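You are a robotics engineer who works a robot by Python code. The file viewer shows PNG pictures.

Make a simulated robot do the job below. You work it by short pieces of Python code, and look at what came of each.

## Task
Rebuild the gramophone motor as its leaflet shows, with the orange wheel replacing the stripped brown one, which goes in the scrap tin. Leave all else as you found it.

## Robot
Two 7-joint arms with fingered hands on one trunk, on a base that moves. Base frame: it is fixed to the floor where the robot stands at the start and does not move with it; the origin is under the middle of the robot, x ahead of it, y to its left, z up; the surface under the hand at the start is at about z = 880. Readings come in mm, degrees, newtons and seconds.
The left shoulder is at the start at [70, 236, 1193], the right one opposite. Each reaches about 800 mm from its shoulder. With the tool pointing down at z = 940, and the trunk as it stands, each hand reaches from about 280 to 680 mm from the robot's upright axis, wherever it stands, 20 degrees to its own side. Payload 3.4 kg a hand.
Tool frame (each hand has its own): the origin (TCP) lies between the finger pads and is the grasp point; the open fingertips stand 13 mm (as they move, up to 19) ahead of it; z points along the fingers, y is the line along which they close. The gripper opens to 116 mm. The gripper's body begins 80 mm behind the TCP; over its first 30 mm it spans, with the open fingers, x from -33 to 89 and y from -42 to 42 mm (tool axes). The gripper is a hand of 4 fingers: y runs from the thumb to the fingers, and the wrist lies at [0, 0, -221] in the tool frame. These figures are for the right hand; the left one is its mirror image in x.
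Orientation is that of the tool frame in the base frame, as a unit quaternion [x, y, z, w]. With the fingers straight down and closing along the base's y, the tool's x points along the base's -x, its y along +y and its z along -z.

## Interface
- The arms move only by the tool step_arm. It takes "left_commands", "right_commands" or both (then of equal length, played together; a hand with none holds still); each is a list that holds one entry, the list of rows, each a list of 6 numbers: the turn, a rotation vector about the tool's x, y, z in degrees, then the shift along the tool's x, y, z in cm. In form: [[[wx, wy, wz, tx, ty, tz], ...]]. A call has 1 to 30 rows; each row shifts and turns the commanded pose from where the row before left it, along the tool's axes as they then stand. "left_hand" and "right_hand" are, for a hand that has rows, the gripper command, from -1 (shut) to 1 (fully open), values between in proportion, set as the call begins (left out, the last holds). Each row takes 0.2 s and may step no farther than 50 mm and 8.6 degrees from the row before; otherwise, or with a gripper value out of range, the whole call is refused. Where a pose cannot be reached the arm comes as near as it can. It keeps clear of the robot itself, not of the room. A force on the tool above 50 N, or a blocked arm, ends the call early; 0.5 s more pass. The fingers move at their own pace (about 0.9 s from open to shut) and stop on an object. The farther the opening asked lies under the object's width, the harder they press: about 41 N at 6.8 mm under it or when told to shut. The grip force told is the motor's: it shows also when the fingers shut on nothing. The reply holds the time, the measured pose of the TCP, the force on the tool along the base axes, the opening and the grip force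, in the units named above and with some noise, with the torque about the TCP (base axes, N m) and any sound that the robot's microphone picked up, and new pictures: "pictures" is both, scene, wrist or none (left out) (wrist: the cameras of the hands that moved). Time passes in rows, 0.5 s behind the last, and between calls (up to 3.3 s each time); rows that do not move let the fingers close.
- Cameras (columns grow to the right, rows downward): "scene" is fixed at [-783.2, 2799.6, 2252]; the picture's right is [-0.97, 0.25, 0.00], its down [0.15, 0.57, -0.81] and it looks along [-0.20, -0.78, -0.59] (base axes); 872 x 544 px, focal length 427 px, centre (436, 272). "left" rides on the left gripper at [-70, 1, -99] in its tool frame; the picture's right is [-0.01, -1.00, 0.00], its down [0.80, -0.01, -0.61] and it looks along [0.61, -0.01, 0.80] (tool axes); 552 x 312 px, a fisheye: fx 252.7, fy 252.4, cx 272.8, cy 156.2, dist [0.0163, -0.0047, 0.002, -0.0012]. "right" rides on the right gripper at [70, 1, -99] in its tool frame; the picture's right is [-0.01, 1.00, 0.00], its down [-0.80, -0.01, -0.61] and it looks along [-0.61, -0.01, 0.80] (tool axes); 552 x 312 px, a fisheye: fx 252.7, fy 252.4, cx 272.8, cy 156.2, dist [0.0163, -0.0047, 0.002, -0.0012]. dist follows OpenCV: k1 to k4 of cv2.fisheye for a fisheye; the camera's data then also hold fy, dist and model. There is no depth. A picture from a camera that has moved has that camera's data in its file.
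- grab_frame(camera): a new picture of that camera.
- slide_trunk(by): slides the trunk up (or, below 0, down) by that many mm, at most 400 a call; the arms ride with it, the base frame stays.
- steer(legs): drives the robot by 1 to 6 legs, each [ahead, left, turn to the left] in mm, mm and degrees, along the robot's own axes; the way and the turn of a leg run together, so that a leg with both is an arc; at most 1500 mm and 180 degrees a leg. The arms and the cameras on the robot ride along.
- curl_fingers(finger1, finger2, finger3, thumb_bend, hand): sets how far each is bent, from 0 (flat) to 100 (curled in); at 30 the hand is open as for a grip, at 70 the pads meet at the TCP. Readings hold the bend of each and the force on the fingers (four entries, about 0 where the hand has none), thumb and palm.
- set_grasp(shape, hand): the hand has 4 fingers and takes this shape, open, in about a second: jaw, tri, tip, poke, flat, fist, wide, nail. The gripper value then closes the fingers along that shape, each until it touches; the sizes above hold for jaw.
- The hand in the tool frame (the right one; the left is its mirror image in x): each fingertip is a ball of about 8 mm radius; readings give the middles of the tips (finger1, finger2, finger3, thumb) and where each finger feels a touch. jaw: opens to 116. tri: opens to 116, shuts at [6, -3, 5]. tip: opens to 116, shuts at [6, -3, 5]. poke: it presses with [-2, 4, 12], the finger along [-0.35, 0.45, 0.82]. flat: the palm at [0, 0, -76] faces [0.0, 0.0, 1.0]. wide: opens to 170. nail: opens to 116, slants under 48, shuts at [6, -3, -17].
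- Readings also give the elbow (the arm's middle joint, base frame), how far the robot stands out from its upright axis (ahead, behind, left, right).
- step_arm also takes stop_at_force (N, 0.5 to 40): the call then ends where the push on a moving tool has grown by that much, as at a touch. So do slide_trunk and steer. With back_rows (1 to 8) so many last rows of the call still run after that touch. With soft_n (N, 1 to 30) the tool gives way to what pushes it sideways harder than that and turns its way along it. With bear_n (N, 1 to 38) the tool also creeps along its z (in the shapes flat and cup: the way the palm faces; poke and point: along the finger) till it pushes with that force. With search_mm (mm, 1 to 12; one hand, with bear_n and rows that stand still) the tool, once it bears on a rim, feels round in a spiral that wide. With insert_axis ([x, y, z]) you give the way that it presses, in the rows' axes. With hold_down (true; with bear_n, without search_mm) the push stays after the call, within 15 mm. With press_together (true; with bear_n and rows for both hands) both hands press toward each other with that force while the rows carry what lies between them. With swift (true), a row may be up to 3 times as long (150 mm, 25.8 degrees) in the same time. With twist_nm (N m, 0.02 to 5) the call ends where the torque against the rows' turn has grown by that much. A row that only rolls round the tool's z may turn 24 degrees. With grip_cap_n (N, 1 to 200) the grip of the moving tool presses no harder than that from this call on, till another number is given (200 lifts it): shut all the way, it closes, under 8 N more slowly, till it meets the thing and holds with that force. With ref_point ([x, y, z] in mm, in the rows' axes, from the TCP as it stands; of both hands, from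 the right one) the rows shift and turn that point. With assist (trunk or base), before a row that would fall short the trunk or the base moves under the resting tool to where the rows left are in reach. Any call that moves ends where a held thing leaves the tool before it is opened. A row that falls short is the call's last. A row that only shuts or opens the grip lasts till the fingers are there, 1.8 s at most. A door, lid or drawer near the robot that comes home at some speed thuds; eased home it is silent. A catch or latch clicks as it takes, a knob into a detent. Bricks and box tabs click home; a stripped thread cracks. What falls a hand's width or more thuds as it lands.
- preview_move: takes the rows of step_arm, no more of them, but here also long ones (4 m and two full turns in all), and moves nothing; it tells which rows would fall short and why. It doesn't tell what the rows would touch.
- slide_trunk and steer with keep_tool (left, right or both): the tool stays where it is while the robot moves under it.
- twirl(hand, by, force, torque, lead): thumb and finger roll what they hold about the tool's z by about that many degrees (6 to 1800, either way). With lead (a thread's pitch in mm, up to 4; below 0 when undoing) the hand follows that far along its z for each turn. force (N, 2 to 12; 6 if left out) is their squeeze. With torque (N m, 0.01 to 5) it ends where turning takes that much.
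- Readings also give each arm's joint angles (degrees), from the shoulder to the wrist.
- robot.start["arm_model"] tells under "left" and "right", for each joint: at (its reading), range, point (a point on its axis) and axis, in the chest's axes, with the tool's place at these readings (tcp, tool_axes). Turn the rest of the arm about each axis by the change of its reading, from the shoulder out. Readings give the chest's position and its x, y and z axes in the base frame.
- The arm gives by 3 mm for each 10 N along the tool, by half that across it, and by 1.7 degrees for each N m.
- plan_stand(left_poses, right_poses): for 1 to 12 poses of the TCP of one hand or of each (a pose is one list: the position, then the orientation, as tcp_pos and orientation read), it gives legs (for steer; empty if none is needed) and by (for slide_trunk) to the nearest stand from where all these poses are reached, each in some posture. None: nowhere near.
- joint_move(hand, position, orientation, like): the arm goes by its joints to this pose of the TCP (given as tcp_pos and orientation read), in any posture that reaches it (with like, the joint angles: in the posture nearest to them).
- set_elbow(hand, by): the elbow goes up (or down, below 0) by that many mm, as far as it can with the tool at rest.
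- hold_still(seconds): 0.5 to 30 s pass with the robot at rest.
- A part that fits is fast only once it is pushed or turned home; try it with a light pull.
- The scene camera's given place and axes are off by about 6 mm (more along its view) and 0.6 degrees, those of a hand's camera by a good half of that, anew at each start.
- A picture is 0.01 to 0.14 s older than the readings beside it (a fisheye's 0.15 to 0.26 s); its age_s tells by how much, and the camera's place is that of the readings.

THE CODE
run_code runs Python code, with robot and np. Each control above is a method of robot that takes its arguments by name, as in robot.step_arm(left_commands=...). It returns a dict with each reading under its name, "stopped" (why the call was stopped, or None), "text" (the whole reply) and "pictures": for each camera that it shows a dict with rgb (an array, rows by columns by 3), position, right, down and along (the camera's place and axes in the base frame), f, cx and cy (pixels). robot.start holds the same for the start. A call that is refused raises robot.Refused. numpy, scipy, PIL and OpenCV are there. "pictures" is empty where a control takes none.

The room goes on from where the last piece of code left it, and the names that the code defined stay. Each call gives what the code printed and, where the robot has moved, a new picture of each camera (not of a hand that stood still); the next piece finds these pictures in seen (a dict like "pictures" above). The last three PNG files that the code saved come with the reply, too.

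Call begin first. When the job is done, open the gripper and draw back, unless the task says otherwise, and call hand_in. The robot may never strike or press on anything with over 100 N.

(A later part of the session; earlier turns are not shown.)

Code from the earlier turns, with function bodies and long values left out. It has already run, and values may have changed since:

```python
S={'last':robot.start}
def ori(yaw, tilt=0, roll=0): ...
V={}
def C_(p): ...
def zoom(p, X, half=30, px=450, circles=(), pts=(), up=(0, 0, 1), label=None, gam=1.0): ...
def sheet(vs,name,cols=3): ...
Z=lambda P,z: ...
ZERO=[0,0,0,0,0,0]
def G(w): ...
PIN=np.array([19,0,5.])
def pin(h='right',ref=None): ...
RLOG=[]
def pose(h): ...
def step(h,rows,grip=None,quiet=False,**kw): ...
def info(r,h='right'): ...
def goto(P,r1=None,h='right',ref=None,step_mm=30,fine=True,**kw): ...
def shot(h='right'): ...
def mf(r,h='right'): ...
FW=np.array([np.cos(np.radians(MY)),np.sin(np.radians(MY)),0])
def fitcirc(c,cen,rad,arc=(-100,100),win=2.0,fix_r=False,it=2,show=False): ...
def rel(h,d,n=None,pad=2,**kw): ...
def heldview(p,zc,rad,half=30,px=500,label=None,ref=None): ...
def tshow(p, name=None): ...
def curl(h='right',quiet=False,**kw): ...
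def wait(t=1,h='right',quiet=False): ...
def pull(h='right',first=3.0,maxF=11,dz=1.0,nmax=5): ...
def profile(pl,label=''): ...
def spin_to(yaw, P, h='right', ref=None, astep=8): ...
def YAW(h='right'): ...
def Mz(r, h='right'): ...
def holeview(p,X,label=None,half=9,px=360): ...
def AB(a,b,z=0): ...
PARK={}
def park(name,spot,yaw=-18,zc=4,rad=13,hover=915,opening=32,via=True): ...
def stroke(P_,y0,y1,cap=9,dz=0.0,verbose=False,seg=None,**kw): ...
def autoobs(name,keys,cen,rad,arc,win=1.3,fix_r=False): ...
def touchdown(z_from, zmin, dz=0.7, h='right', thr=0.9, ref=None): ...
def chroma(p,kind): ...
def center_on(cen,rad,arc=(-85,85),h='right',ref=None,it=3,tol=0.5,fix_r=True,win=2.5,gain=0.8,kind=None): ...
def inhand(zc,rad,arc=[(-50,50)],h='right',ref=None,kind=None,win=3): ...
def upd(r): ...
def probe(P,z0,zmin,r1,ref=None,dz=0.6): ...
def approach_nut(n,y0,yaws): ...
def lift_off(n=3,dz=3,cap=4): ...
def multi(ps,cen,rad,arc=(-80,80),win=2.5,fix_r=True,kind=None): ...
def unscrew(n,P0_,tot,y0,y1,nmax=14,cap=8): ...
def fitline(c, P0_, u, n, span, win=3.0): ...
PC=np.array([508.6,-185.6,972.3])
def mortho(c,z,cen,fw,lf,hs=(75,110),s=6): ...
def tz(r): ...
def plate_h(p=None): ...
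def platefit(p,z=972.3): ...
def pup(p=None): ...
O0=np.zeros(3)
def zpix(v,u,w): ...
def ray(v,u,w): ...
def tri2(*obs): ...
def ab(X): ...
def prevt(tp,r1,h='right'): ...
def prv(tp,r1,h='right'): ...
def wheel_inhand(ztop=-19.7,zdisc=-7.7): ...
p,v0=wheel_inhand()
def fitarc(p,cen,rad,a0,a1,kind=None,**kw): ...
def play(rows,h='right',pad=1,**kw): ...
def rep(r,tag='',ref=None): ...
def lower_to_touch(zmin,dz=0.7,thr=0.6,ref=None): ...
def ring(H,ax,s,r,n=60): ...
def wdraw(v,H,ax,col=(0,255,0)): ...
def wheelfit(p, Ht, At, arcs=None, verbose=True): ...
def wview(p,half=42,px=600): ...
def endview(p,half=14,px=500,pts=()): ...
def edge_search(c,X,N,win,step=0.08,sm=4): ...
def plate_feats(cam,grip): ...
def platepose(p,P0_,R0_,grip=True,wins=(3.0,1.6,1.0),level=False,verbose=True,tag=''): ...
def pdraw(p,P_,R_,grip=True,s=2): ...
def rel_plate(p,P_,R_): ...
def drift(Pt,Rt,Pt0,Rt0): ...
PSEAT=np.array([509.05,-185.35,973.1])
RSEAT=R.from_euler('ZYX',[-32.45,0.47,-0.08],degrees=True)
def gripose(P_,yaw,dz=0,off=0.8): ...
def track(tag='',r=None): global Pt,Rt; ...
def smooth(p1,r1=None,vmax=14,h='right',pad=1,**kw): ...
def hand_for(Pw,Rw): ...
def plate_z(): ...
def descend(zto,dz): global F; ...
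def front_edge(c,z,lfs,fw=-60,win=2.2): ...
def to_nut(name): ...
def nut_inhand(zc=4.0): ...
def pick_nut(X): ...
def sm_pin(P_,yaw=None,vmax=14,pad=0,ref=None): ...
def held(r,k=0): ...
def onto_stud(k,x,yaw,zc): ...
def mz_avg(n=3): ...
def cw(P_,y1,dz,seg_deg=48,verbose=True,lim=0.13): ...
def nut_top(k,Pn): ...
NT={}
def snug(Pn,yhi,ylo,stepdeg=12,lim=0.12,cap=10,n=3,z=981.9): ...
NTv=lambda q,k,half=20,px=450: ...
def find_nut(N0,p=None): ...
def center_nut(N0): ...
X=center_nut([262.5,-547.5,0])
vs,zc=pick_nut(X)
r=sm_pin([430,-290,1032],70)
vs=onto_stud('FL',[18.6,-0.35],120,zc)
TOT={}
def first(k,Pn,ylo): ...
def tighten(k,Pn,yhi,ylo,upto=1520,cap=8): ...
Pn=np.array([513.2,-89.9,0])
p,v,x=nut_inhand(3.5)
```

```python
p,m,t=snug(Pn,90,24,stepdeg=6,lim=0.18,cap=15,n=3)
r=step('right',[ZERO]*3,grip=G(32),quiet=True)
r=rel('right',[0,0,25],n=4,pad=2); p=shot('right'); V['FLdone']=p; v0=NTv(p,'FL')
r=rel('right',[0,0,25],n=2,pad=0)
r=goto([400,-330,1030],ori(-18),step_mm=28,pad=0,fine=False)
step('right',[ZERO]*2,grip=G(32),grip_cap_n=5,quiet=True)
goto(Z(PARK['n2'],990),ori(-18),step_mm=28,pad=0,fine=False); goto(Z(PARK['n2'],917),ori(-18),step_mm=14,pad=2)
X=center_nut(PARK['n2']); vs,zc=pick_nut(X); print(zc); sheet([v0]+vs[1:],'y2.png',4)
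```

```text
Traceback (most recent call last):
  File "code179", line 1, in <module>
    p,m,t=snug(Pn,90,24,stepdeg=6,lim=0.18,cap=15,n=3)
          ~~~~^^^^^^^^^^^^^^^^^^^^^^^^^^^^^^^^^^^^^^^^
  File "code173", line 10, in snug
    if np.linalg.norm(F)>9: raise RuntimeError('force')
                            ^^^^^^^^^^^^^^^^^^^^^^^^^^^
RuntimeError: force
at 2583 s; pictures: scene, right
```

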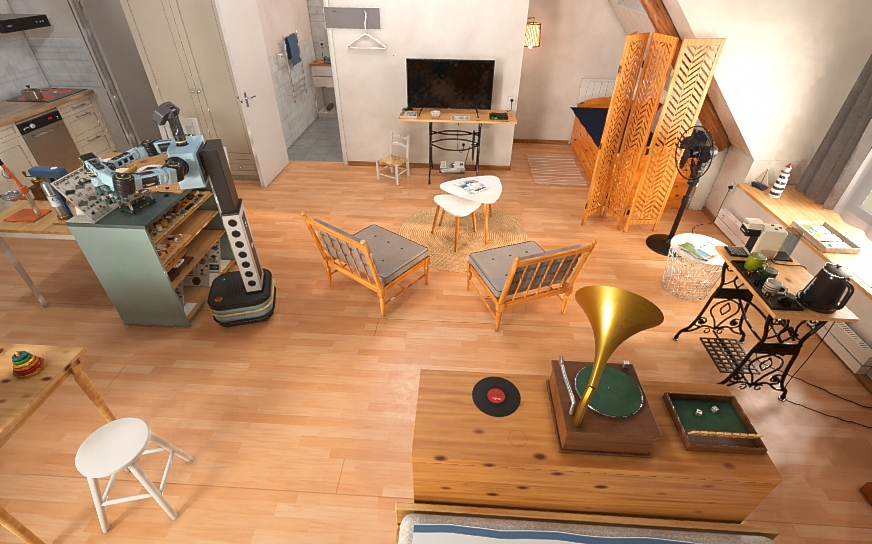

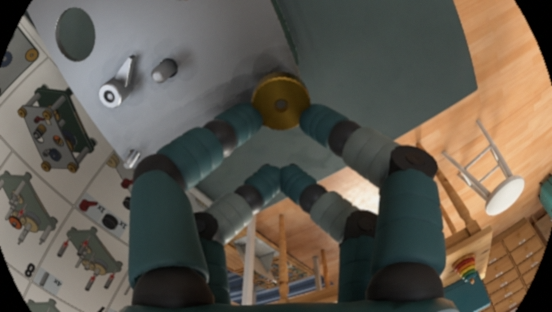

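```python
info(S['last']); print(pin(),YAW())
for x in RLOG[-11:]: print(x[1],x[2],x[7])
r=step('right',[ZERO]*4,grip=G(34),quiet=True); rep(r)
r=rel('right',[0,0,28],n=4,pad=2); p=shot('right'); V['FLdone']=p; v0=NTv(p,'FL')
r=play(spin_to(-32.55,Z(PC,1045)-45*FW,ref=O0),pad=2); r=step('right',[ZERO]*4,grip=1,quiet=True); pb=shot('right')
platepose(pb,PSEAT,RSEAT,grip=False,tag='now',verbose=2); platepose(V['pl10'],PSEAT,RSEAT,grip=False,tag='before')
sheet([v0,NTv(V['BRdone'],'BR')],'y5.png',2)
```

```text
r t 2583.1 pos [533.4, -75.0, 987.3] yaw 36.0 F [7.75, 5.34, 0.18] M [0.03, -0.08, 0.06] w 14.0 gf 15.2 ff [12.8, 0.1, 0.0, 0.0, 14.5, 0.0] stop None
[515.8 -87.7 981.9] 36.000000000000014
2554.6 [513.6, -70.9, 987.9] [-0.4, 0.5, 0.1]
2558.8 [513.9, -70.8, 987.4] [2.1, 1.7, -0.6]
2559.7 [516.4, -70.4, 987.0] [1.2, 0.4, 0.6]
2562.1 [517.1, -70.4, 986.9] [0.7, 0.3, 0.8]
2564.8 [520.0, -70.5, 987.7] [0.7, -1.5, -0.3]
2567.6 [521.8, -72.8, 987.4] [0.6, 0.0, 0.6]
2570.4 [524.0, -72.0, 987.1] [-0.2, 0.5, -0.2]
2573.2 [525.3, -72.2, 987.1] [4.2, 3.7, -0.4]
2576.0 [529.3, -72.9, 986.1] [3.2, 4.6, -0.1]
2578.7 [531.1, -74.7, 986.8] [4.4, 4.2, -0.6]
2581.5 [533.2, -74.9, 987.3] [8.2, 5.8, 0.5]
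 [515.8 -87.7 981.9] F [ 1.8  1.1 -0.1] ff [0.0, 0.1, 0.1, 0.1, 0.0] []
now plate [509.05, -185.13, 973.08] yaw,pitch,roll [-32.99, -0.15, -0.59] {'E-': (40, 0.14), 'E+': (40, -0.05), 'S': (16, 0.12), 'AR': (15, -0.3), 'F': (34, -0.37), 'B': (34, -0.15), 'BU': (15, -0.14)}
before plate [507.99, -184.7, 974.39] yaw,pitch,roll [-32.89, 0.35, -0.65]
at 2591 s; pictures: scene, right, y5.png
```

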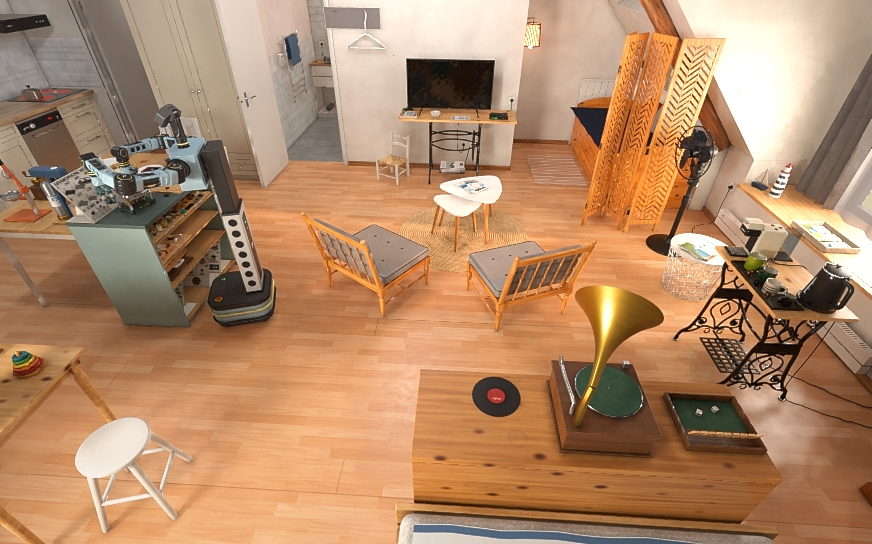

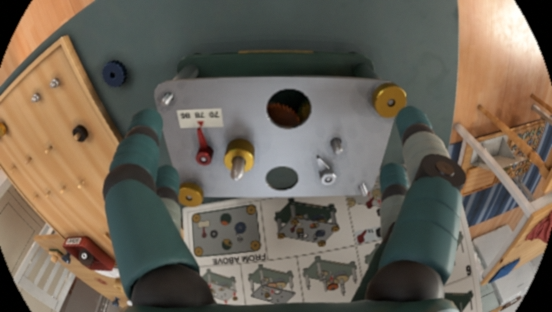

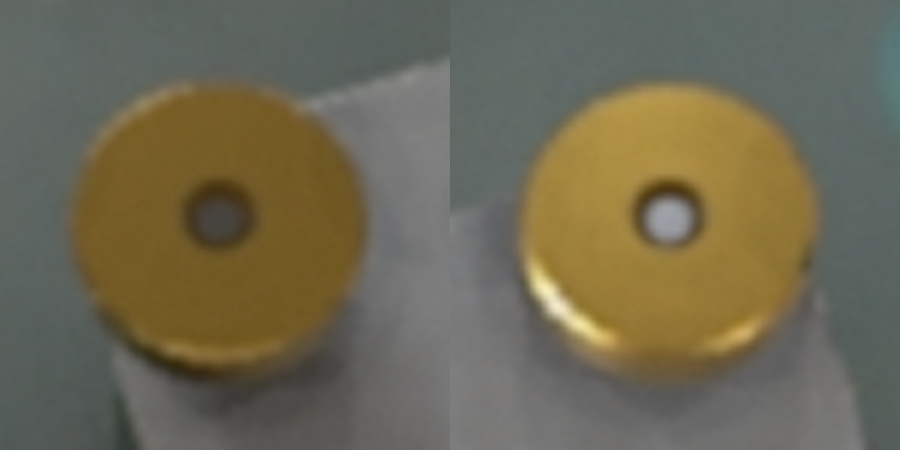

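```python
print(pose('right')[0], YAW())
sm_pin([400,-330,1030],-18,vmax=22)
step('right',[ZERO]*2,grip=G(32),grip_cap_n=5,quiet=True)
sm_pin(Z(PARK['n2'],990),-18,vmax=25)
goto(Z(PARK['n2'],917),ori(-18),step_mm=15,pad=2)
X=center_nut(PARK['n2'])
p=shot('right'); sheet([zoom(C_(p),X,30,500,[(X,13)]), zoom(C_(p),X,90,500,[(X,13)])],'n2a.png',2)
print(X,pin())
```

```text
[ 470.8 -161.5 1044.8] -32.564048188981424
  seen at [ 247.3 -594.1  900.5] r 13.0 fit 0.1 off [0.18, 0.28, 0.0] pinch z 916.9
  hole (array([ 247.2, -594.2,  901.5]), 3.25, 0.04)
[ 247.3 -594.2  901. ] [ 247.4 -594.4  917. ]
at 2606 s; pictures: scene, right, n2a.png
```

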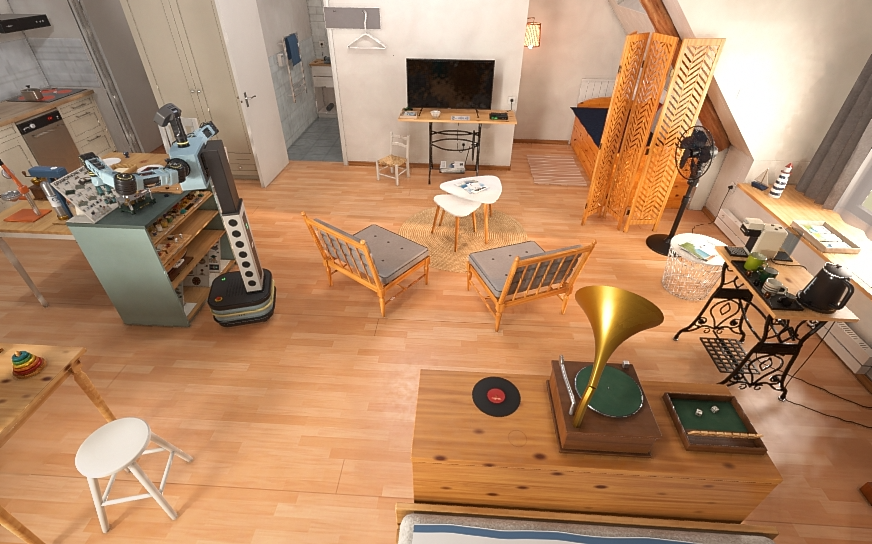

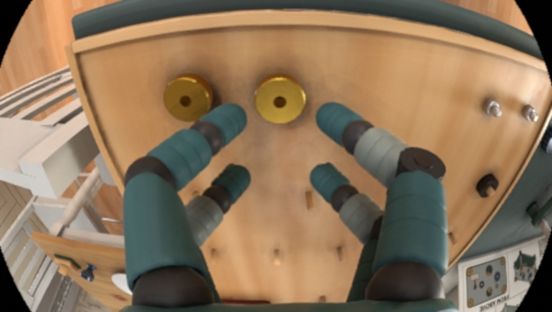

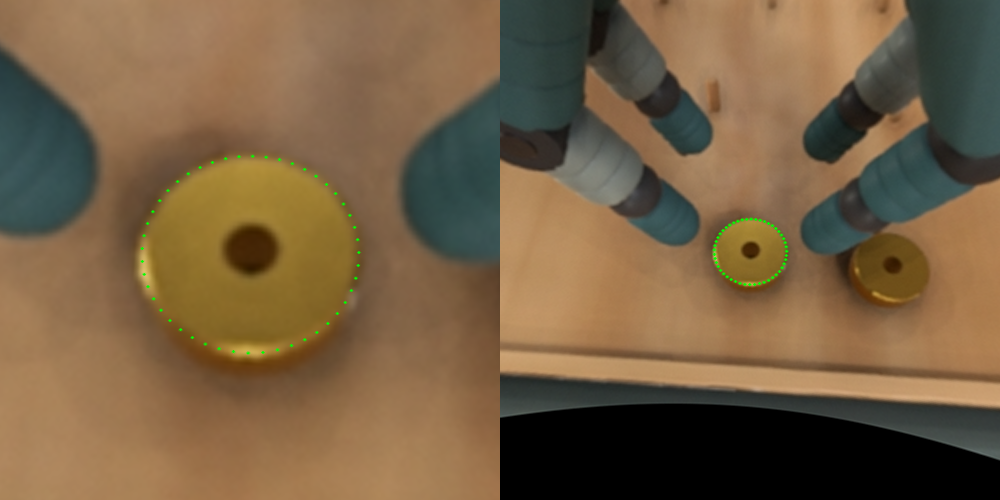

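```python
vs,zc=pick_nut(X); sheet(vs,'n2b.png',4); print(zc)
```

```text
touch at [ 247.  -594.2  898.7] [ 0.  -0.2  0.2] [0.7, 0.1, 0.0, 0.1, 0.0, 0.0] [[17.3, 26.5, 14.7], None, None, None]
  hole in tool [18.12, 0.16, 2.17] 3.29 0.04 rim [17.69, 0.37, 3.17] ff [0.0, 0.2, 0.0, 0.0, 0.3] []
shut [ 247.  -594.2  898.7] F [0.3 0.2 1.2] ff [6.1, 0.1, 0.0, 0.0, 4.9] [[17.9, 16.1, 6.0], [17.8, -11.7, 3.7]]
  hole in tool [18.18, 2.0, 2.17] 3.31 0.02 rim [17.53, 2.03, 3.17] ff [5.4, 0.0, 0.0, 0.0, 4.6] [[18.9, 14.9, 5.9], [18.2, -10.8, 4.8]]
  hole in tool [18.19, 1.91, 2.17] 3.29 0.04 rim [17.53, 1.92, 3.17] ff [4.9, 0.0, 0.0, 0.0, 4.8] [[17.7, 14.0, 5.1], [18.3, -10.2, 5.0]]
  hole in tool [18.21, 1.91, 2.17] 3.28 0.04 rim [17.68, 1.85, 3.17] ff [4.8, 0.0, 0.0, 0.0, 4.8] [[17.7, 14.1, 5.1], [17.7, -10.6, 5.2]]
2.825987127801227
at 2618 s; pictures: scene, right, n2b.png
```

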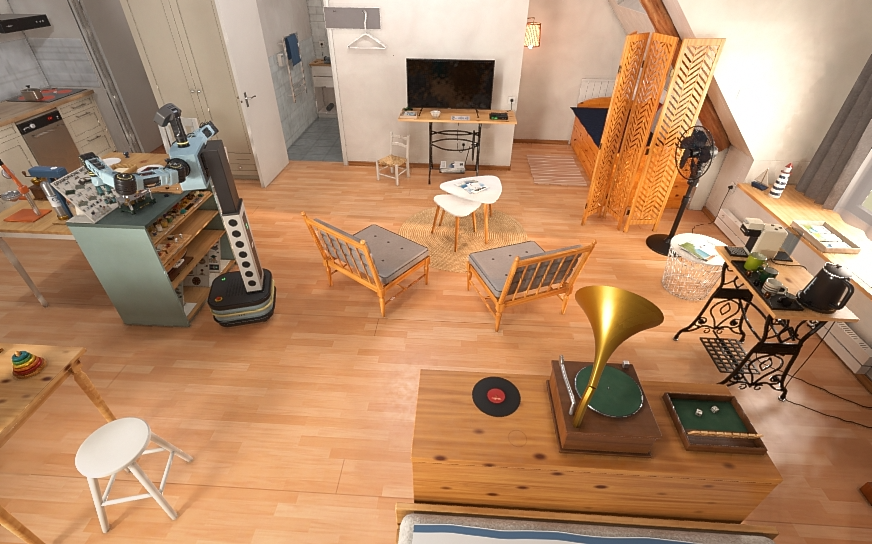

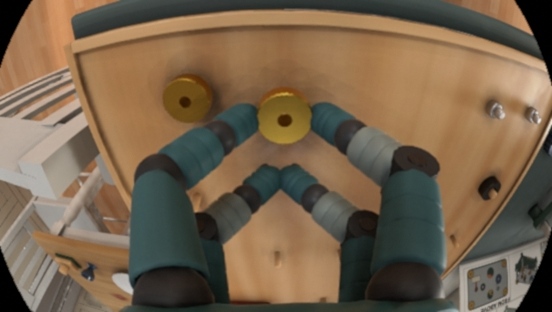

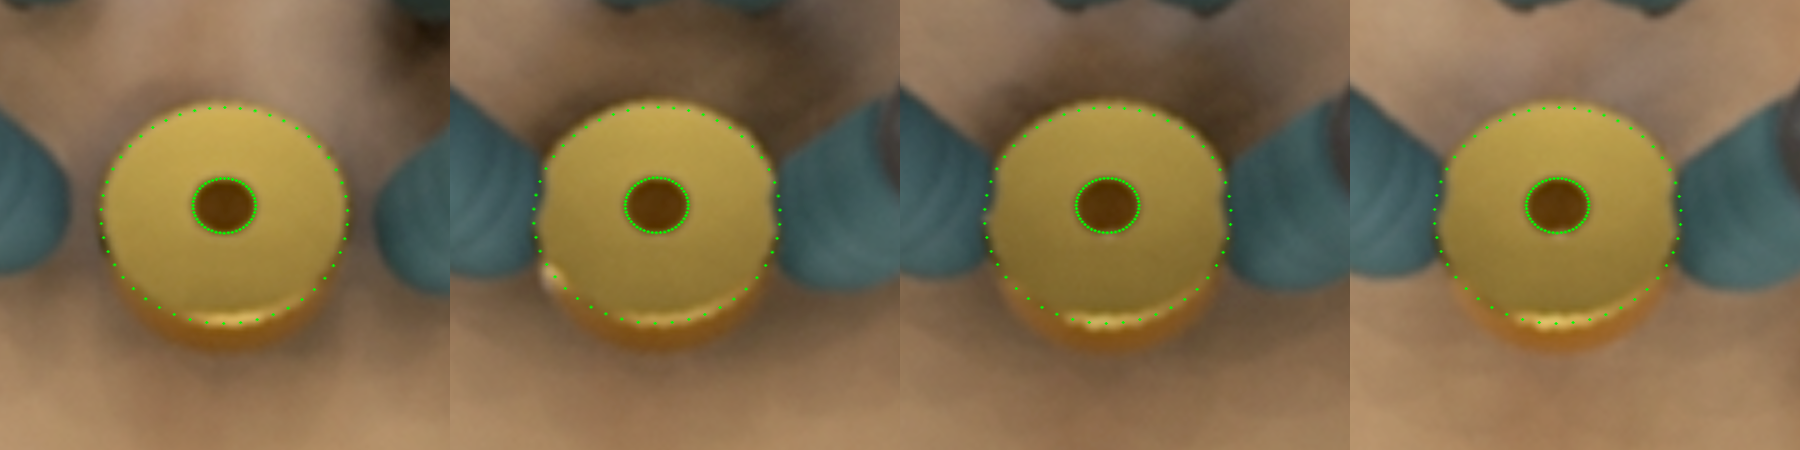

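```python
r=sm_pin([335,-440,945],-35); held(r)
r=sm_pin([405,-300,1032],-55); held(r); rep(r,'carry')
vs=onto_stud('FR',[18.2,1.9],-60,zc); sheet(vs,'fr_a.png',3)
```

```text
carry [ 405.1 -300.  1032. ] F [ 0.6 -0.1 -0.2] ff [5.4, 0.1, 0.0, 0.1, 5.4] [[18.9, 13.4, 4.6], [18.3, -10.1, 4.3]]
  hole in tool [18.23, 1.4, 2.18] 3.31 0.05 rim [17.48, 1.39, 3.18] ff [5.4, 0.1, 0.1, 0.0, 5.3] [[17.5, 13.8, 3.6], [18.0, -11.0, 4.8]]
   [ 424.  -230.2  994.2] [-0.3 -0.3 -0.6]
   [ 424.1 -230.2  993.2] [-0.  -0.5 -0.7]
   [ 424.2 -230.2  992.4] [ 0.3  0.1 -0.4]
   [ 424.2 -230.2  991.5] [-0.4  0.2 -0.1]
   [ 424.2 -230.1  990.7] [-0.7 -0.2  1. ]
  hole in tool [18.25, 2.33, 2.18] 3.34 0.08 rim [17.32, 2.21, 3.18] ff [5.1, 0.1, 0.0, 0.1, 5.9] [[17.8, 13.8, 5.1], [17.8, -11.5, 4.4]]
at 2637 s; pictures: scene, right, fr_a.png
```

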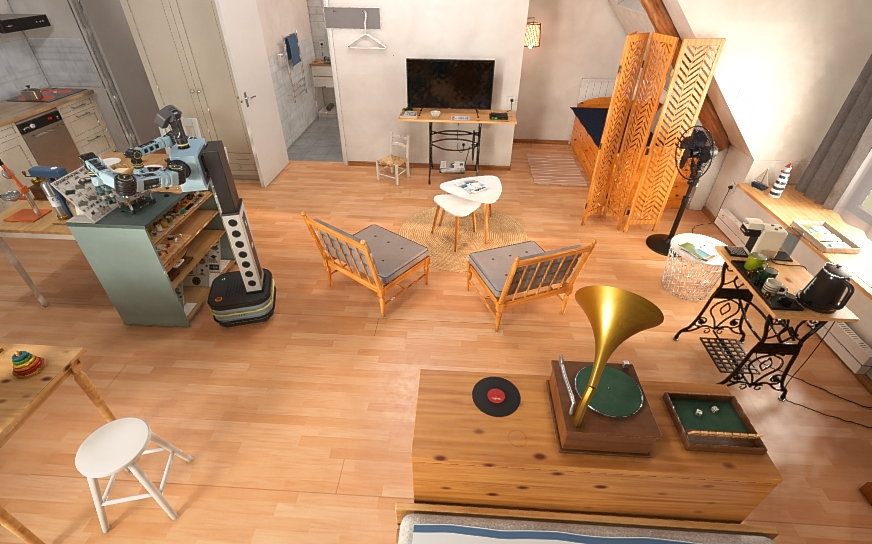

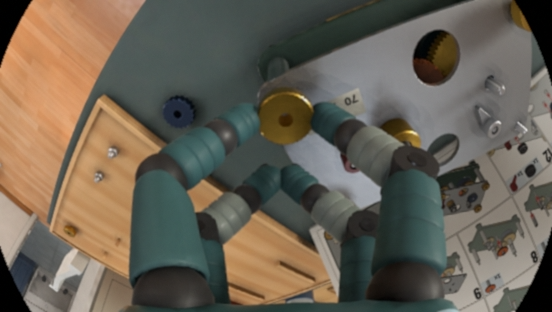

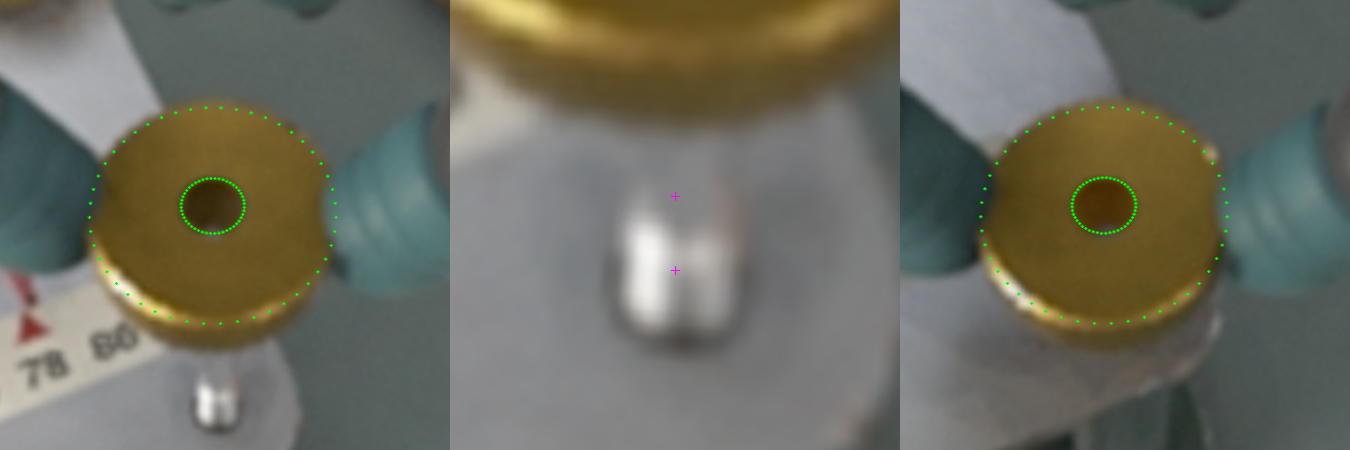

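```python
ref=np.array([18.25,1.4,5.0])
r=wait(1,quiet=True); rep(r,'now',ref)
ydir=pose('right')[1].apply([0,1,0]); print(ydir)
r=rel('right',ydir*0.7,n=1,pad=2); r=wait(0.5,quiet=True); rep(r,'side',ref); F=mf(r)
while pin()[2]>982:
    lat=np.where(np.abs(F[:2])>0.7,F[:2]*0.25,0)
    r=rel('right',[lat[0],lat[1],-0.8],n=1,pad=2); F=mf(r); rep(r,'  ',ref); held(r)
    if F[2]>0.9: break
p,v2,x=nut_inhand(zc); sheet([v2],'fr_b.png',1)
```

```text
now [ 424.2 -230.1  990.7] F [-0.6 -0.5  1.2] ff [5.1, 0.0, 0.0, 0.1, 5.9] [[18.0, 13.7, 5.7], [17.7, -11.6, 4.9]]
[0.9 0.5 0. ]
side [ 424.8 -229.7  990.9] F [-1.6 -0.8  1.6] ff [5.0, 0.0, 0.0, 0.1, 6.9] [[17.7, 13.8, 4.7], [17.4, -11.2, 5.3]]
   [ 424.4 -230.   990.1] F [-1.1 -0.2  3. ] ff [5.1, 0.0, 0.0, 0.1, 6.8] [[17.2, 13.5, 5.6], [18.0, -10.6, 5.2]]
  hole in tool [17.93, 2.29, 2.19] 3.33 0.05 rim [17.05, 2.06, 3.18] ff [5.3, 0.1, 0.0, 0.0, 6.7] [[18.2, 13.6, 5.4], [18.0, -11.0, 4.5]]
at 2640 s; pictures: scene, fr_b.png
```

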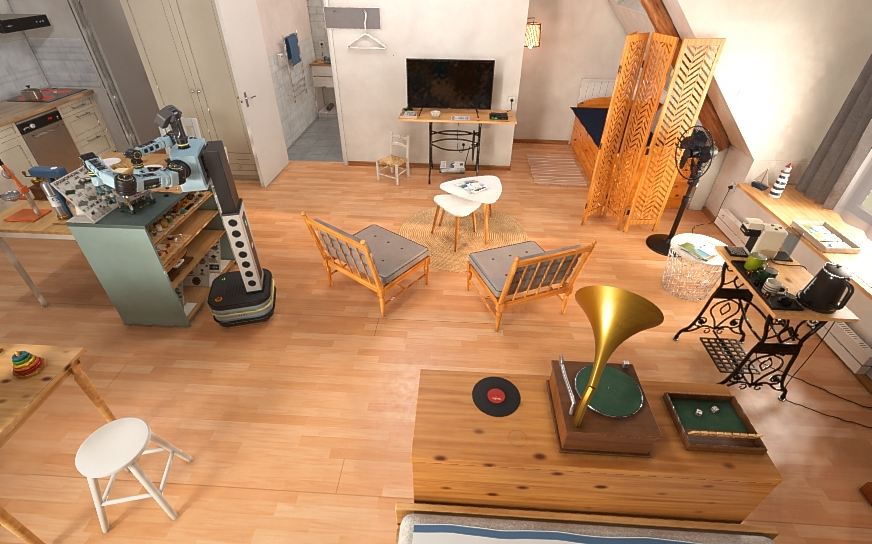

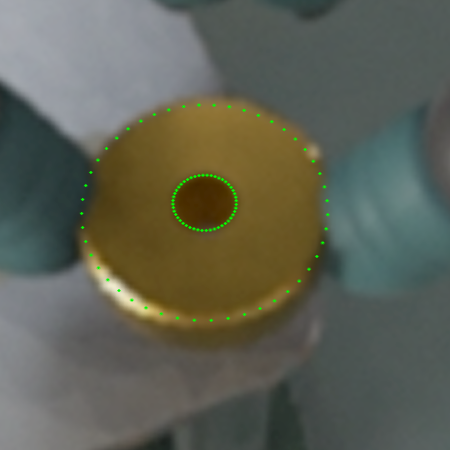

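```python
ref=np.array([18.0,2.2,5.0])
r=rel('right',[-0.6,-0.25,1.0],n=1,pad=2); rep(r,'up',ref)
r=rel('right',[-0.8,-0.3,0.0],n=1,pad=2); r=wait(0.5,quiet=True); rep(r,'side',ref); F=mf(r)
while pin()[2]>982:
    lat=np.where(np.abs(F[:2])>0.6,F[:2]*0.3,0)
    r=rel('right',[lat[0],lat[1],-0.8],n=1,pad=2); F=mf(r); rep(r,'  ',ref); held(r)
    if F[2]>0.9: break
p,v2,x=nut_inhand(zc); sheet([v2],'fr_c.png',1)
```

```text
up [ 424.7 -230.   991. ] F [-0.7 -0.2  1.3] ff [5.4, 0.0, 0.1, 0.0, 5.8] [[18.0, 12.9, 4.2], [17.6, -12.6, 5.3]]
side [ 424.  -230.4  990.9] F [ 0.7  0.3 -0.7] ff [6.0, 0.1, 0.0, 0.0, 5.3] [[17.5, 13.8, 5.0], [18.3, -12.2, 4.9]]
   [ 424.3 -230.2  990.1] F [-0.2  0.  -0.7] ff [5.8, 0.0, 0.0, 0.0, 5.7] [[18.2, 13.3, 5.1], [17.9, -12.4, 4.9]]
   [ 424.4 -230.3  989.3] F [ 0.3  0.2 -0.3] ff [5.7, 0.0, 0.0, 0.0, 5.6] [[18.3, 13.5, 4.7], [18.0, -12.1, 5.3]]
   [ 424.6 -230.2  988.5] F [ 0.2 -0.2 -1. ] ff [5.7, 0.0, 0.0, 0.0, 5.7] [[17.1, 12.8, 4.8], [18.3, -12.8, 4.4]]
   [ 424.6 -230.3  987.7] F [ 0.1 -0.   0. ] ff [5.6, 0.0, 0.0, 0.1, 5.7] [[18.0, 13.2, 4.9], [17.7, -12.4, 5.3]]
   [ 424.6 -230.3  987. ] F [ 0.6  0.1 -0.6] ff [5.8, 0.0, 0.0, 0.0, 5.6] [[18.6, 14.3, 5.0], [18.2, -12.1, 5.1]]
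   [ 424.7 -230.5  986.3] F [ 1.6  0.1 -0.2] ff [6.2, 0.1, 0.1, 0.0, 5.1] [[18.0, 14.6, 5.6], [18.1, -11.1, 4.5]]
   [ 425.3 -230.4  985.4] F [ 0.9 -0.2 -0.6] ff [5.8, 0.1, 0.1, 0.0, 5.0] [[17.6, 13.8, 3.0], [18.1, -11.1, 4.8]]
   [ 425.6 -230.4  984.6] F [ 0.6 -0.3  0.2] ff [5.6, 0.0, 0.0, 0.1, 5.6] [[18.0, 13.1, 3.9], [17.2, -11.4, 4.3]]
   [ 425.6 -230.3  983.9] F [ 0.  -0.3  1.3] ff [5.7, 0.0, 0.0, 0.0, 6.0] [[18.1, 13.9, 3.5], [18.1, -11.8, 4.9]]
  hole in tool [17.62, 1.35, 2.18] 3.33 0.04 rim [17.04, 1.48, 3.18] ff [5.7, 0.1, 0.0, 0.1, 6.0] [[18.0, 14.1, 3.6], [17.9, -12.5, 5.0]]
at 2649 s; pictures: scene, right, fr_c.png
```

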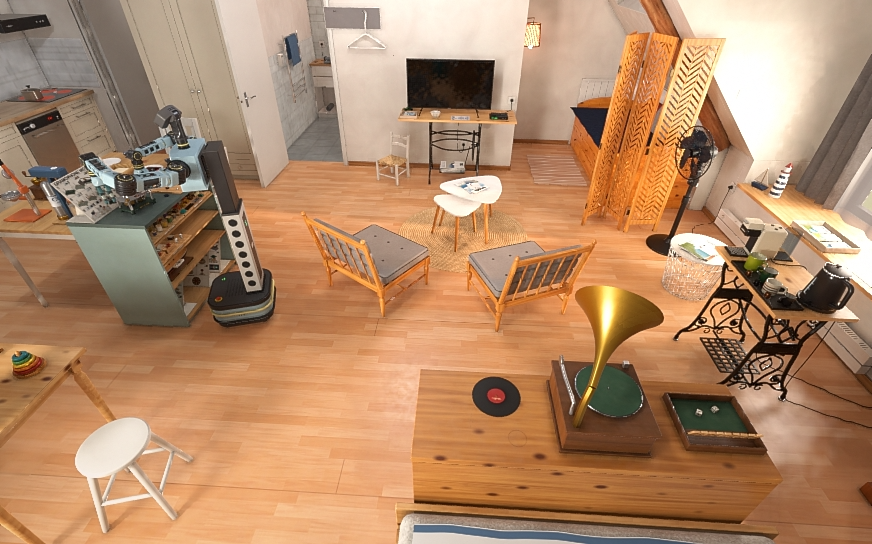

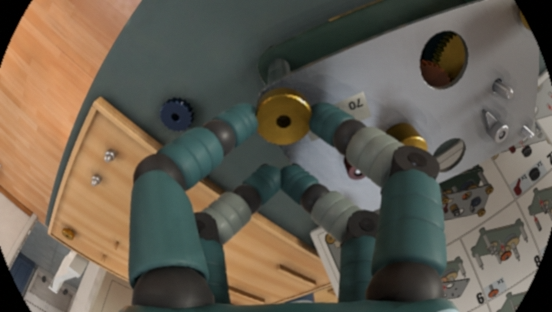

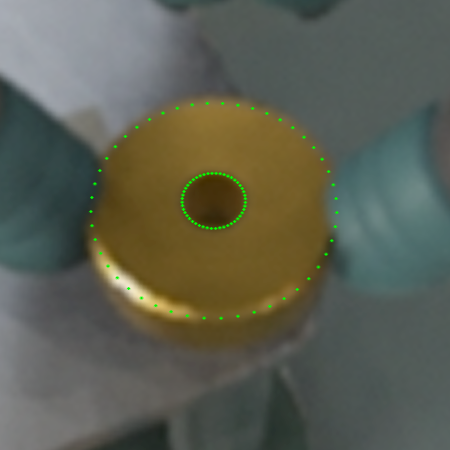

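```python
PIN0=PIN.copy()
PIN=np.array([17.9,1.35,5.0]); Pn=pin().copy(); Pn[2]=0; print(Pn)
try:
    ok=first('FR',Pn,-200)
finally:
    Pe=pin().copy(); PIN=PIN0.copy()
print(ok,Pe,S['last']['right_joint angles'])
p,v2,x=nut_inhand(zc); Hh=p['tcp']+p['rot'].apply(x); print(Hh); sheet([v2],'fr_d.png',1)
```

```text
[ 425.  -230.8    0. ]
-106:0.03 -153:0.05 -200:0.03 [-3.5  1.7  1.4]
pull [-2.6  1.8 -1.7]
True [ 424.4 -230.7  983.6] [80.6, 62.2, -86.1, 120.7, 83.7, -88.7, 168.6]
  hole in tool [16.95, 1.52, 2.18] 3.32 0.04 rim [16.63, 1.47, 3.17] ff [8.5, 0.1, 0.1, 0.0, 9.2] [[18.1, 13.8, 5.6], [18.9, -11.9, 4.5]]
[ 422.1 -230.1  986.5]
at 2658 s; pictures: scene, right, fr_d.png
```

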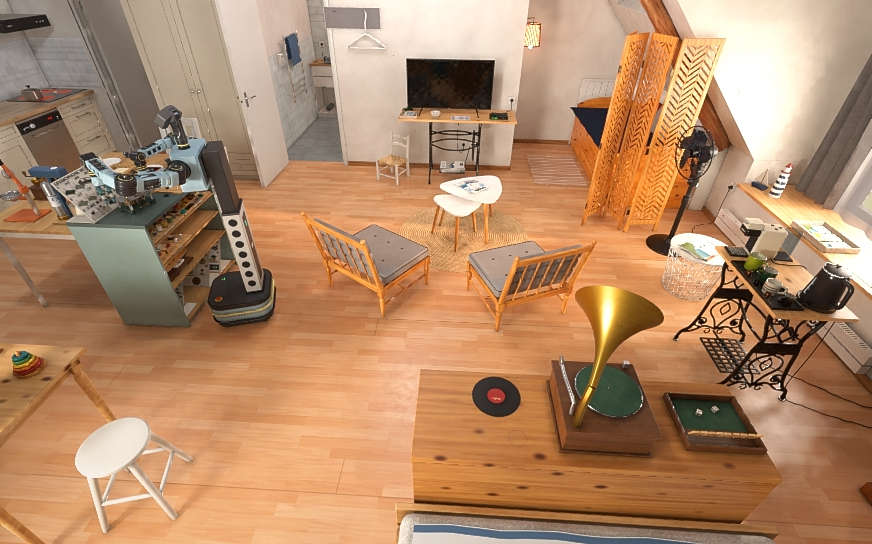

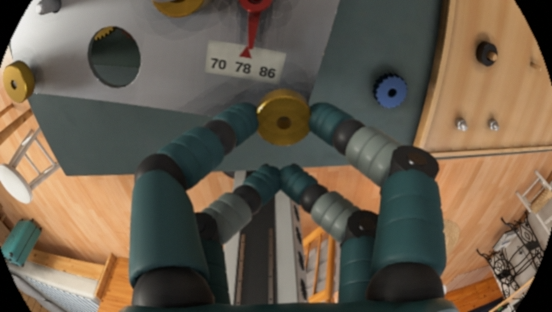

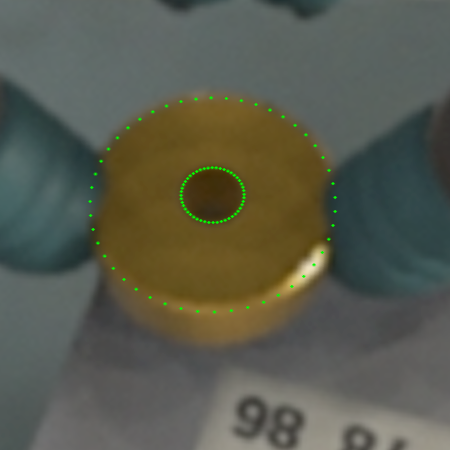

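```python
Pn=np.array([423.7,-230.4,0])
tighten('FR',Pn,-60,-200,upto=550)
r=rel('right',[0,0,1.8],n=1,pad=2); print('pull',mf(r)); rel('right',[0,0,-1.8],n=1,pad=1)
p,v2,x=nut_inhand(6); sheet([v2],'fr_e.png',1)
```

```text
FR top before 989.2 turned 279 F [-2.4  3.   0.1] 6.3 8.6 -106:-0.00 -153:0.02 -200:0.06
FR top before 988.8 turned 419 F [-1.2  0.5 -0.5] 6.9 7.1 -106:0.03 -153:0.07 -199:0.05
FR top before 987.8 turned 559 F [ 0.1  0.7 -0.3] 7.4 7.6 -106:0.06 -153:0.02 -199:0.09
pull [ 0.  -0.4 -2. ]
  hole in tool [19.21, 0.79, -1.0] 3.19 0.05 rim [19.31, 0.69, 0.0] ff [6.6, 0.0, 0.1, 0.0, 8.2] [[18.0, 13.3, 3.8], [19.9, -12.2, 3.5]]
at 2703 s; pictures: scene, fr_e.png
```

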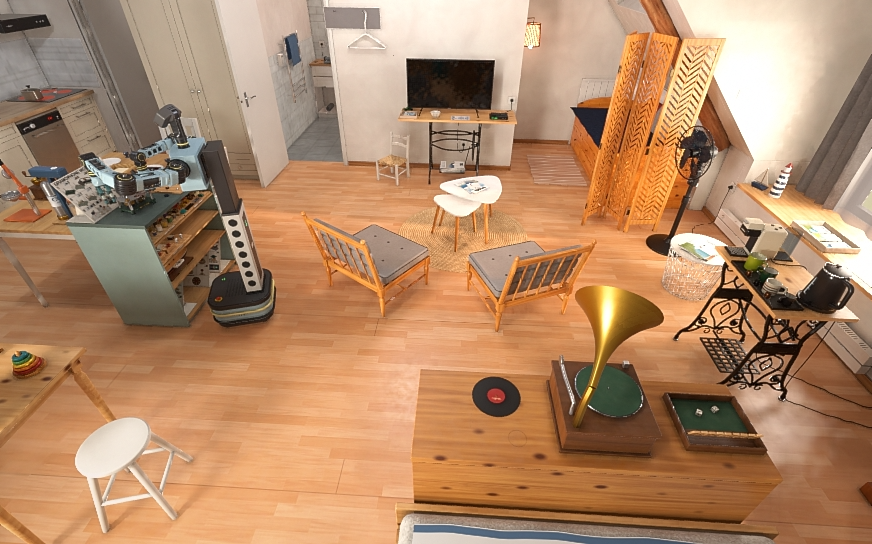

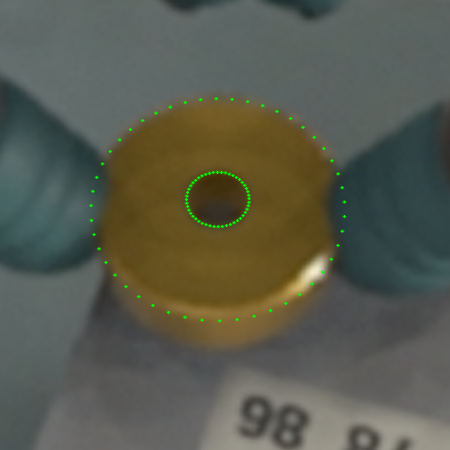

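```python
tighten('FR',Pn,-60,-200,upto=1380)
p,v2,x=nut_inhand(3.5); sheet([v2],'fr_f.png',1)
```

```text
FR top before 988.3 turned 699 F [-1.5 -0.4 -0.3] 7.1 5.7 -106:0.00 -153:0.02 -199:-0.00
FR top before 987.1 turned 839 F [-2.1 -1.1  1. ] 8.1 7.3 -106:0.03 -153:0.02 -200:0.06
FR top before 988.4 turned 979 F [-0.1  0.1 -0.4] 7.5 7.5 -106:0.01 -153:0.01 -200:0.06
FR top before 986.3 turned 1119 F [-1.3 -0.9  0.3] 8.6 7.3 -106:0.01 -153:0.04 -199:0.04
FR top before 988.3 turned 1259 F [-0.9  0.   0.1] 6.9 6.6 -106:0.05 -153:0.04 -199:0.03
FR top before 986.1 turned 1399 F [-1.4 -0.6  0.4] 7.2 7.0 -88:0.03 -115:0.04 -144:0.00 -172:0.02 -200:0.03
  hole in tool [18.72, -0.15, 1.5] 3.34 0.07 rim [18.57, -0.18, 2.5] ff [7.3, 0.0, 0.0, 0.0, 7.0] [[17.5, 11.0, 3.4], [18.7, -13.1, 4.0]]
at 2793 s; pictures: scene, fr_f.png
```

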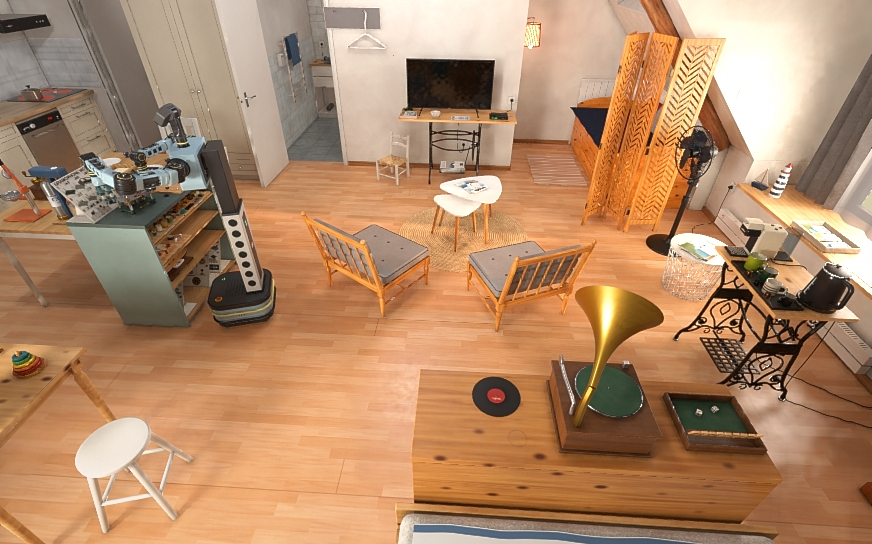

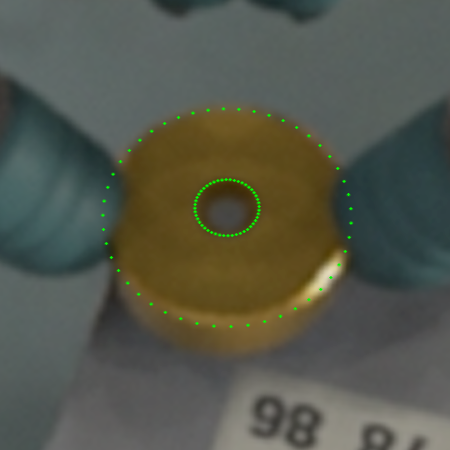

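```python
def stroke(k,Pn,yhi,ylo,stepdeg=20,lim=0.1,cap=8,n=3,z=981.9):
    step('right',[ZERO]*2,grip=G(31),quiet=True)
    P_=Z(Pn,z); r=play(spin_to(yhi,P_,astep=8.3),pad=2)
    if max(r['right_finger forces'])>1.0: info(r); raise RuntimeError('fingers touch while open')
    m0=mz_avg(n)
    r=step('right',[ZERO]*7,grip=-1,grip_cap_n=cap,quiet=True); held(r); y=yhi; log=[]; m=0
    while y-stepdeg>=ylo-0.1:
        y-=stepdeg; r=play(spin_to(y,P_,astep=4),pad=1); m=mz_avg(n); F=mf(S['last']); log.append('%d:%.3f'%(y,m)); held(r)
        if np.linalg.norm(F)>6: print('force',F); break
        if m>lim: break
    TOT[k]+=yhi-y
    print(k,'free %.3f'%m0,' '.join(log),F,r['right_finger forces'][:5],'tot %d'%TOT[k]); return m
m=stroke('FR',Pn,-60,-200,stepdeg=20,lim=0.09)
p,v2,x=nut_inhand(3.5); sheet([v2],'fr_g.png',1)
```

```text
FR free -0.015 -80:0.021 -100:0.038 -120:0.027 -140:0.015 -160:0.029 -180:0.051 -200:0.073 [-0.7  2.   0.1] [7.1, 0.0, 0.1, 0.0, 8.8] tot 1539
  hole in tool [19.58, -0.0, 1.5] 1.96 0.06 rim [18.78, -0.17, 2.5] ff [6.8, 0.0, 0.0, 0.0, 8.7] [[17.9, 11.6, 3.9], [19.0, -12.1, 5.2]]
at 2826 s; pictures: scene, fr_g.png
```

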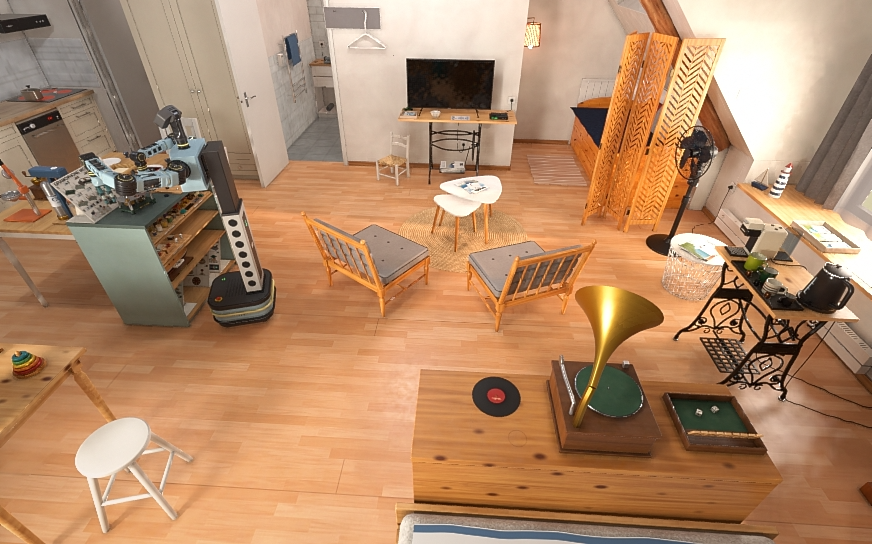

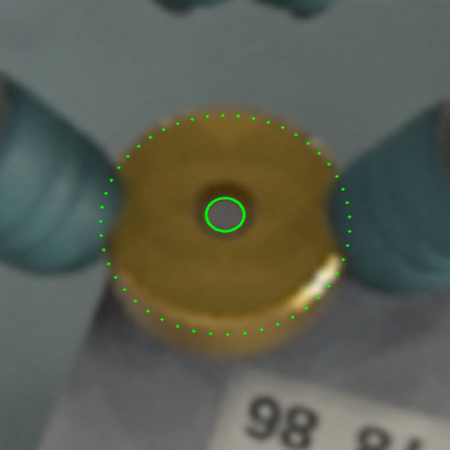

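```python
m=stroke('FR',Pn,-110,-158,stepdeg=8,lim=0.14,cap=13)
p,v2,x=nut_inhand(3.5); sheet([v2],'fr_h.png',1)
```

```text
force [-6.6 -1.9 -0.1]
FR free -0.006 -118:0.058 -126:0.095 -134:0.109 -142:0.118 -150:0.131 [-6.6 -1.9 -0.1] [10.3, 0.0, 0.1, 0.0, 14.1] tot 1579
  hole in tool [20.9, -0.58, 1.5] 2.93 0.1 rim [21.33, -0.23, 2.5] ff [10.5, 0.0, 0.1, 0.1, 15.0] [[20.2, 11.9, 5.0], [20.8, -14.0, 4.0]]
at 2848 s; pictures: scene, right, fr_h.png
```

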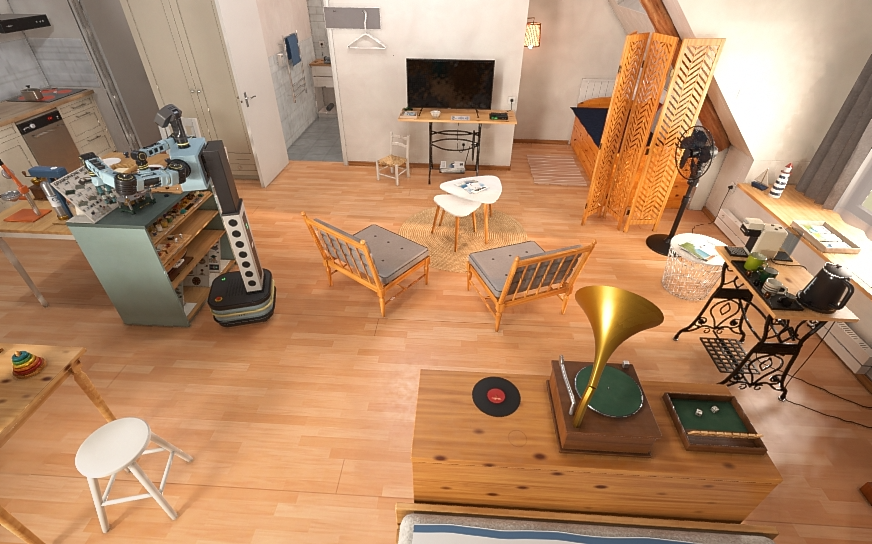

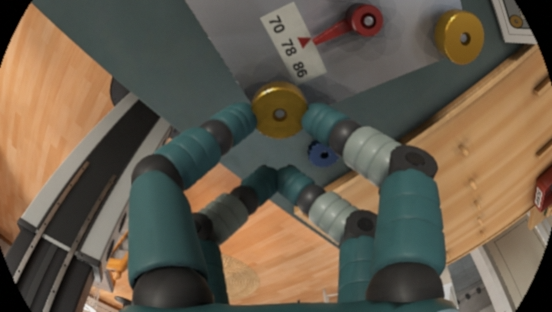

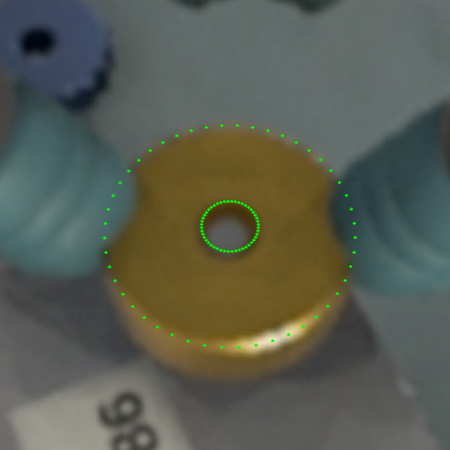

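```python
m=stroke('FR',Pn,-110,-134,stepdeg=8,lim=0.14,cap=14)
step('right',[ZERO]*3,grip=G(32),quiet=True)
r=goto(Z(Pn,985),ori(YAW()),pad=1); r=goto(Z(Pn,1032),ori(YAW()),step_mm=12,pad=1); rep(r,'up')
p=shot('right'); c=C_(p); sheet([zoom(c,Z(Pn,980),30,500), zoom(c,Z(PC,975),130,500)],'fr_i.png',2)
```

```text
FR free -0.031 -118:0.065 -126:0.113 -134:0.129 [ 1.9 -0.2  0.4] [14.4, 0.0, 0.1, 0.1, 12.4] tot 1603
up [ 423.7 -230.2 1032. ] F [ 0.4 -0.1 -0.1] ff [0.0, 0.1, 0.0, 0.0, 0.0] []
at 2868 s; pictures: scene, right, fr_i.png
```

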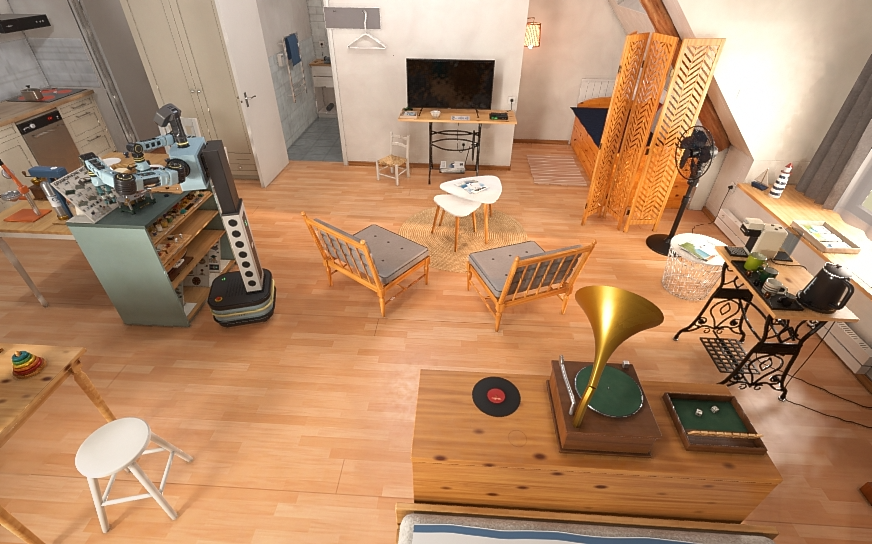

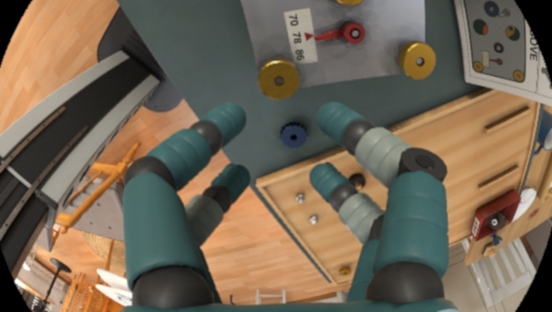

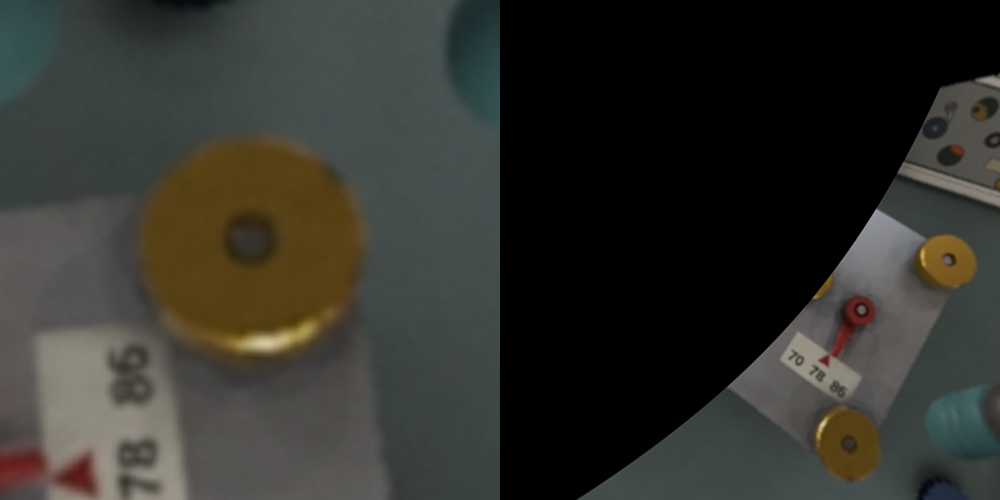

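```python
sm_pin([400,-330,1030],-18,vmax=22)
step('right',[ZERO]*2,grip=G(32),grip_cap_n=5,quiet=True)
sm_pin(Z(PARK['n1'],990),-18,vmax=25)
goto(Z(PARK['n1'],917),ori(-18),step_mm=15,pad=2)
X=center_nut(PARK['n1'])
p=shot('right'); sheet([zoom(C_(p),X,30,500,[(X,13)]), zoom(C_(p),X,90,500,[(X,13)])],'n1a.png',2)
print(X,pin())
```

```text
seen at [ 230.3 -640.6  900.5] r 13.0 fit 0.06 off [0.88, -0.78, 0.0] pinch z 917.1
  seen at [ 229.7 -640.7  900.5] r 13.0 fit 0.09 off [-0.12, 0.14, 0.0] pinch z 917.3
  hole (array([ 229.5, -640.9,  901.5]), 3.24, 0.04)
[ 229.6 -640.8  901. ] [ 230.5 -640.5  917.2]
at 2884 s; pictures: scene, right, n1a.png
```

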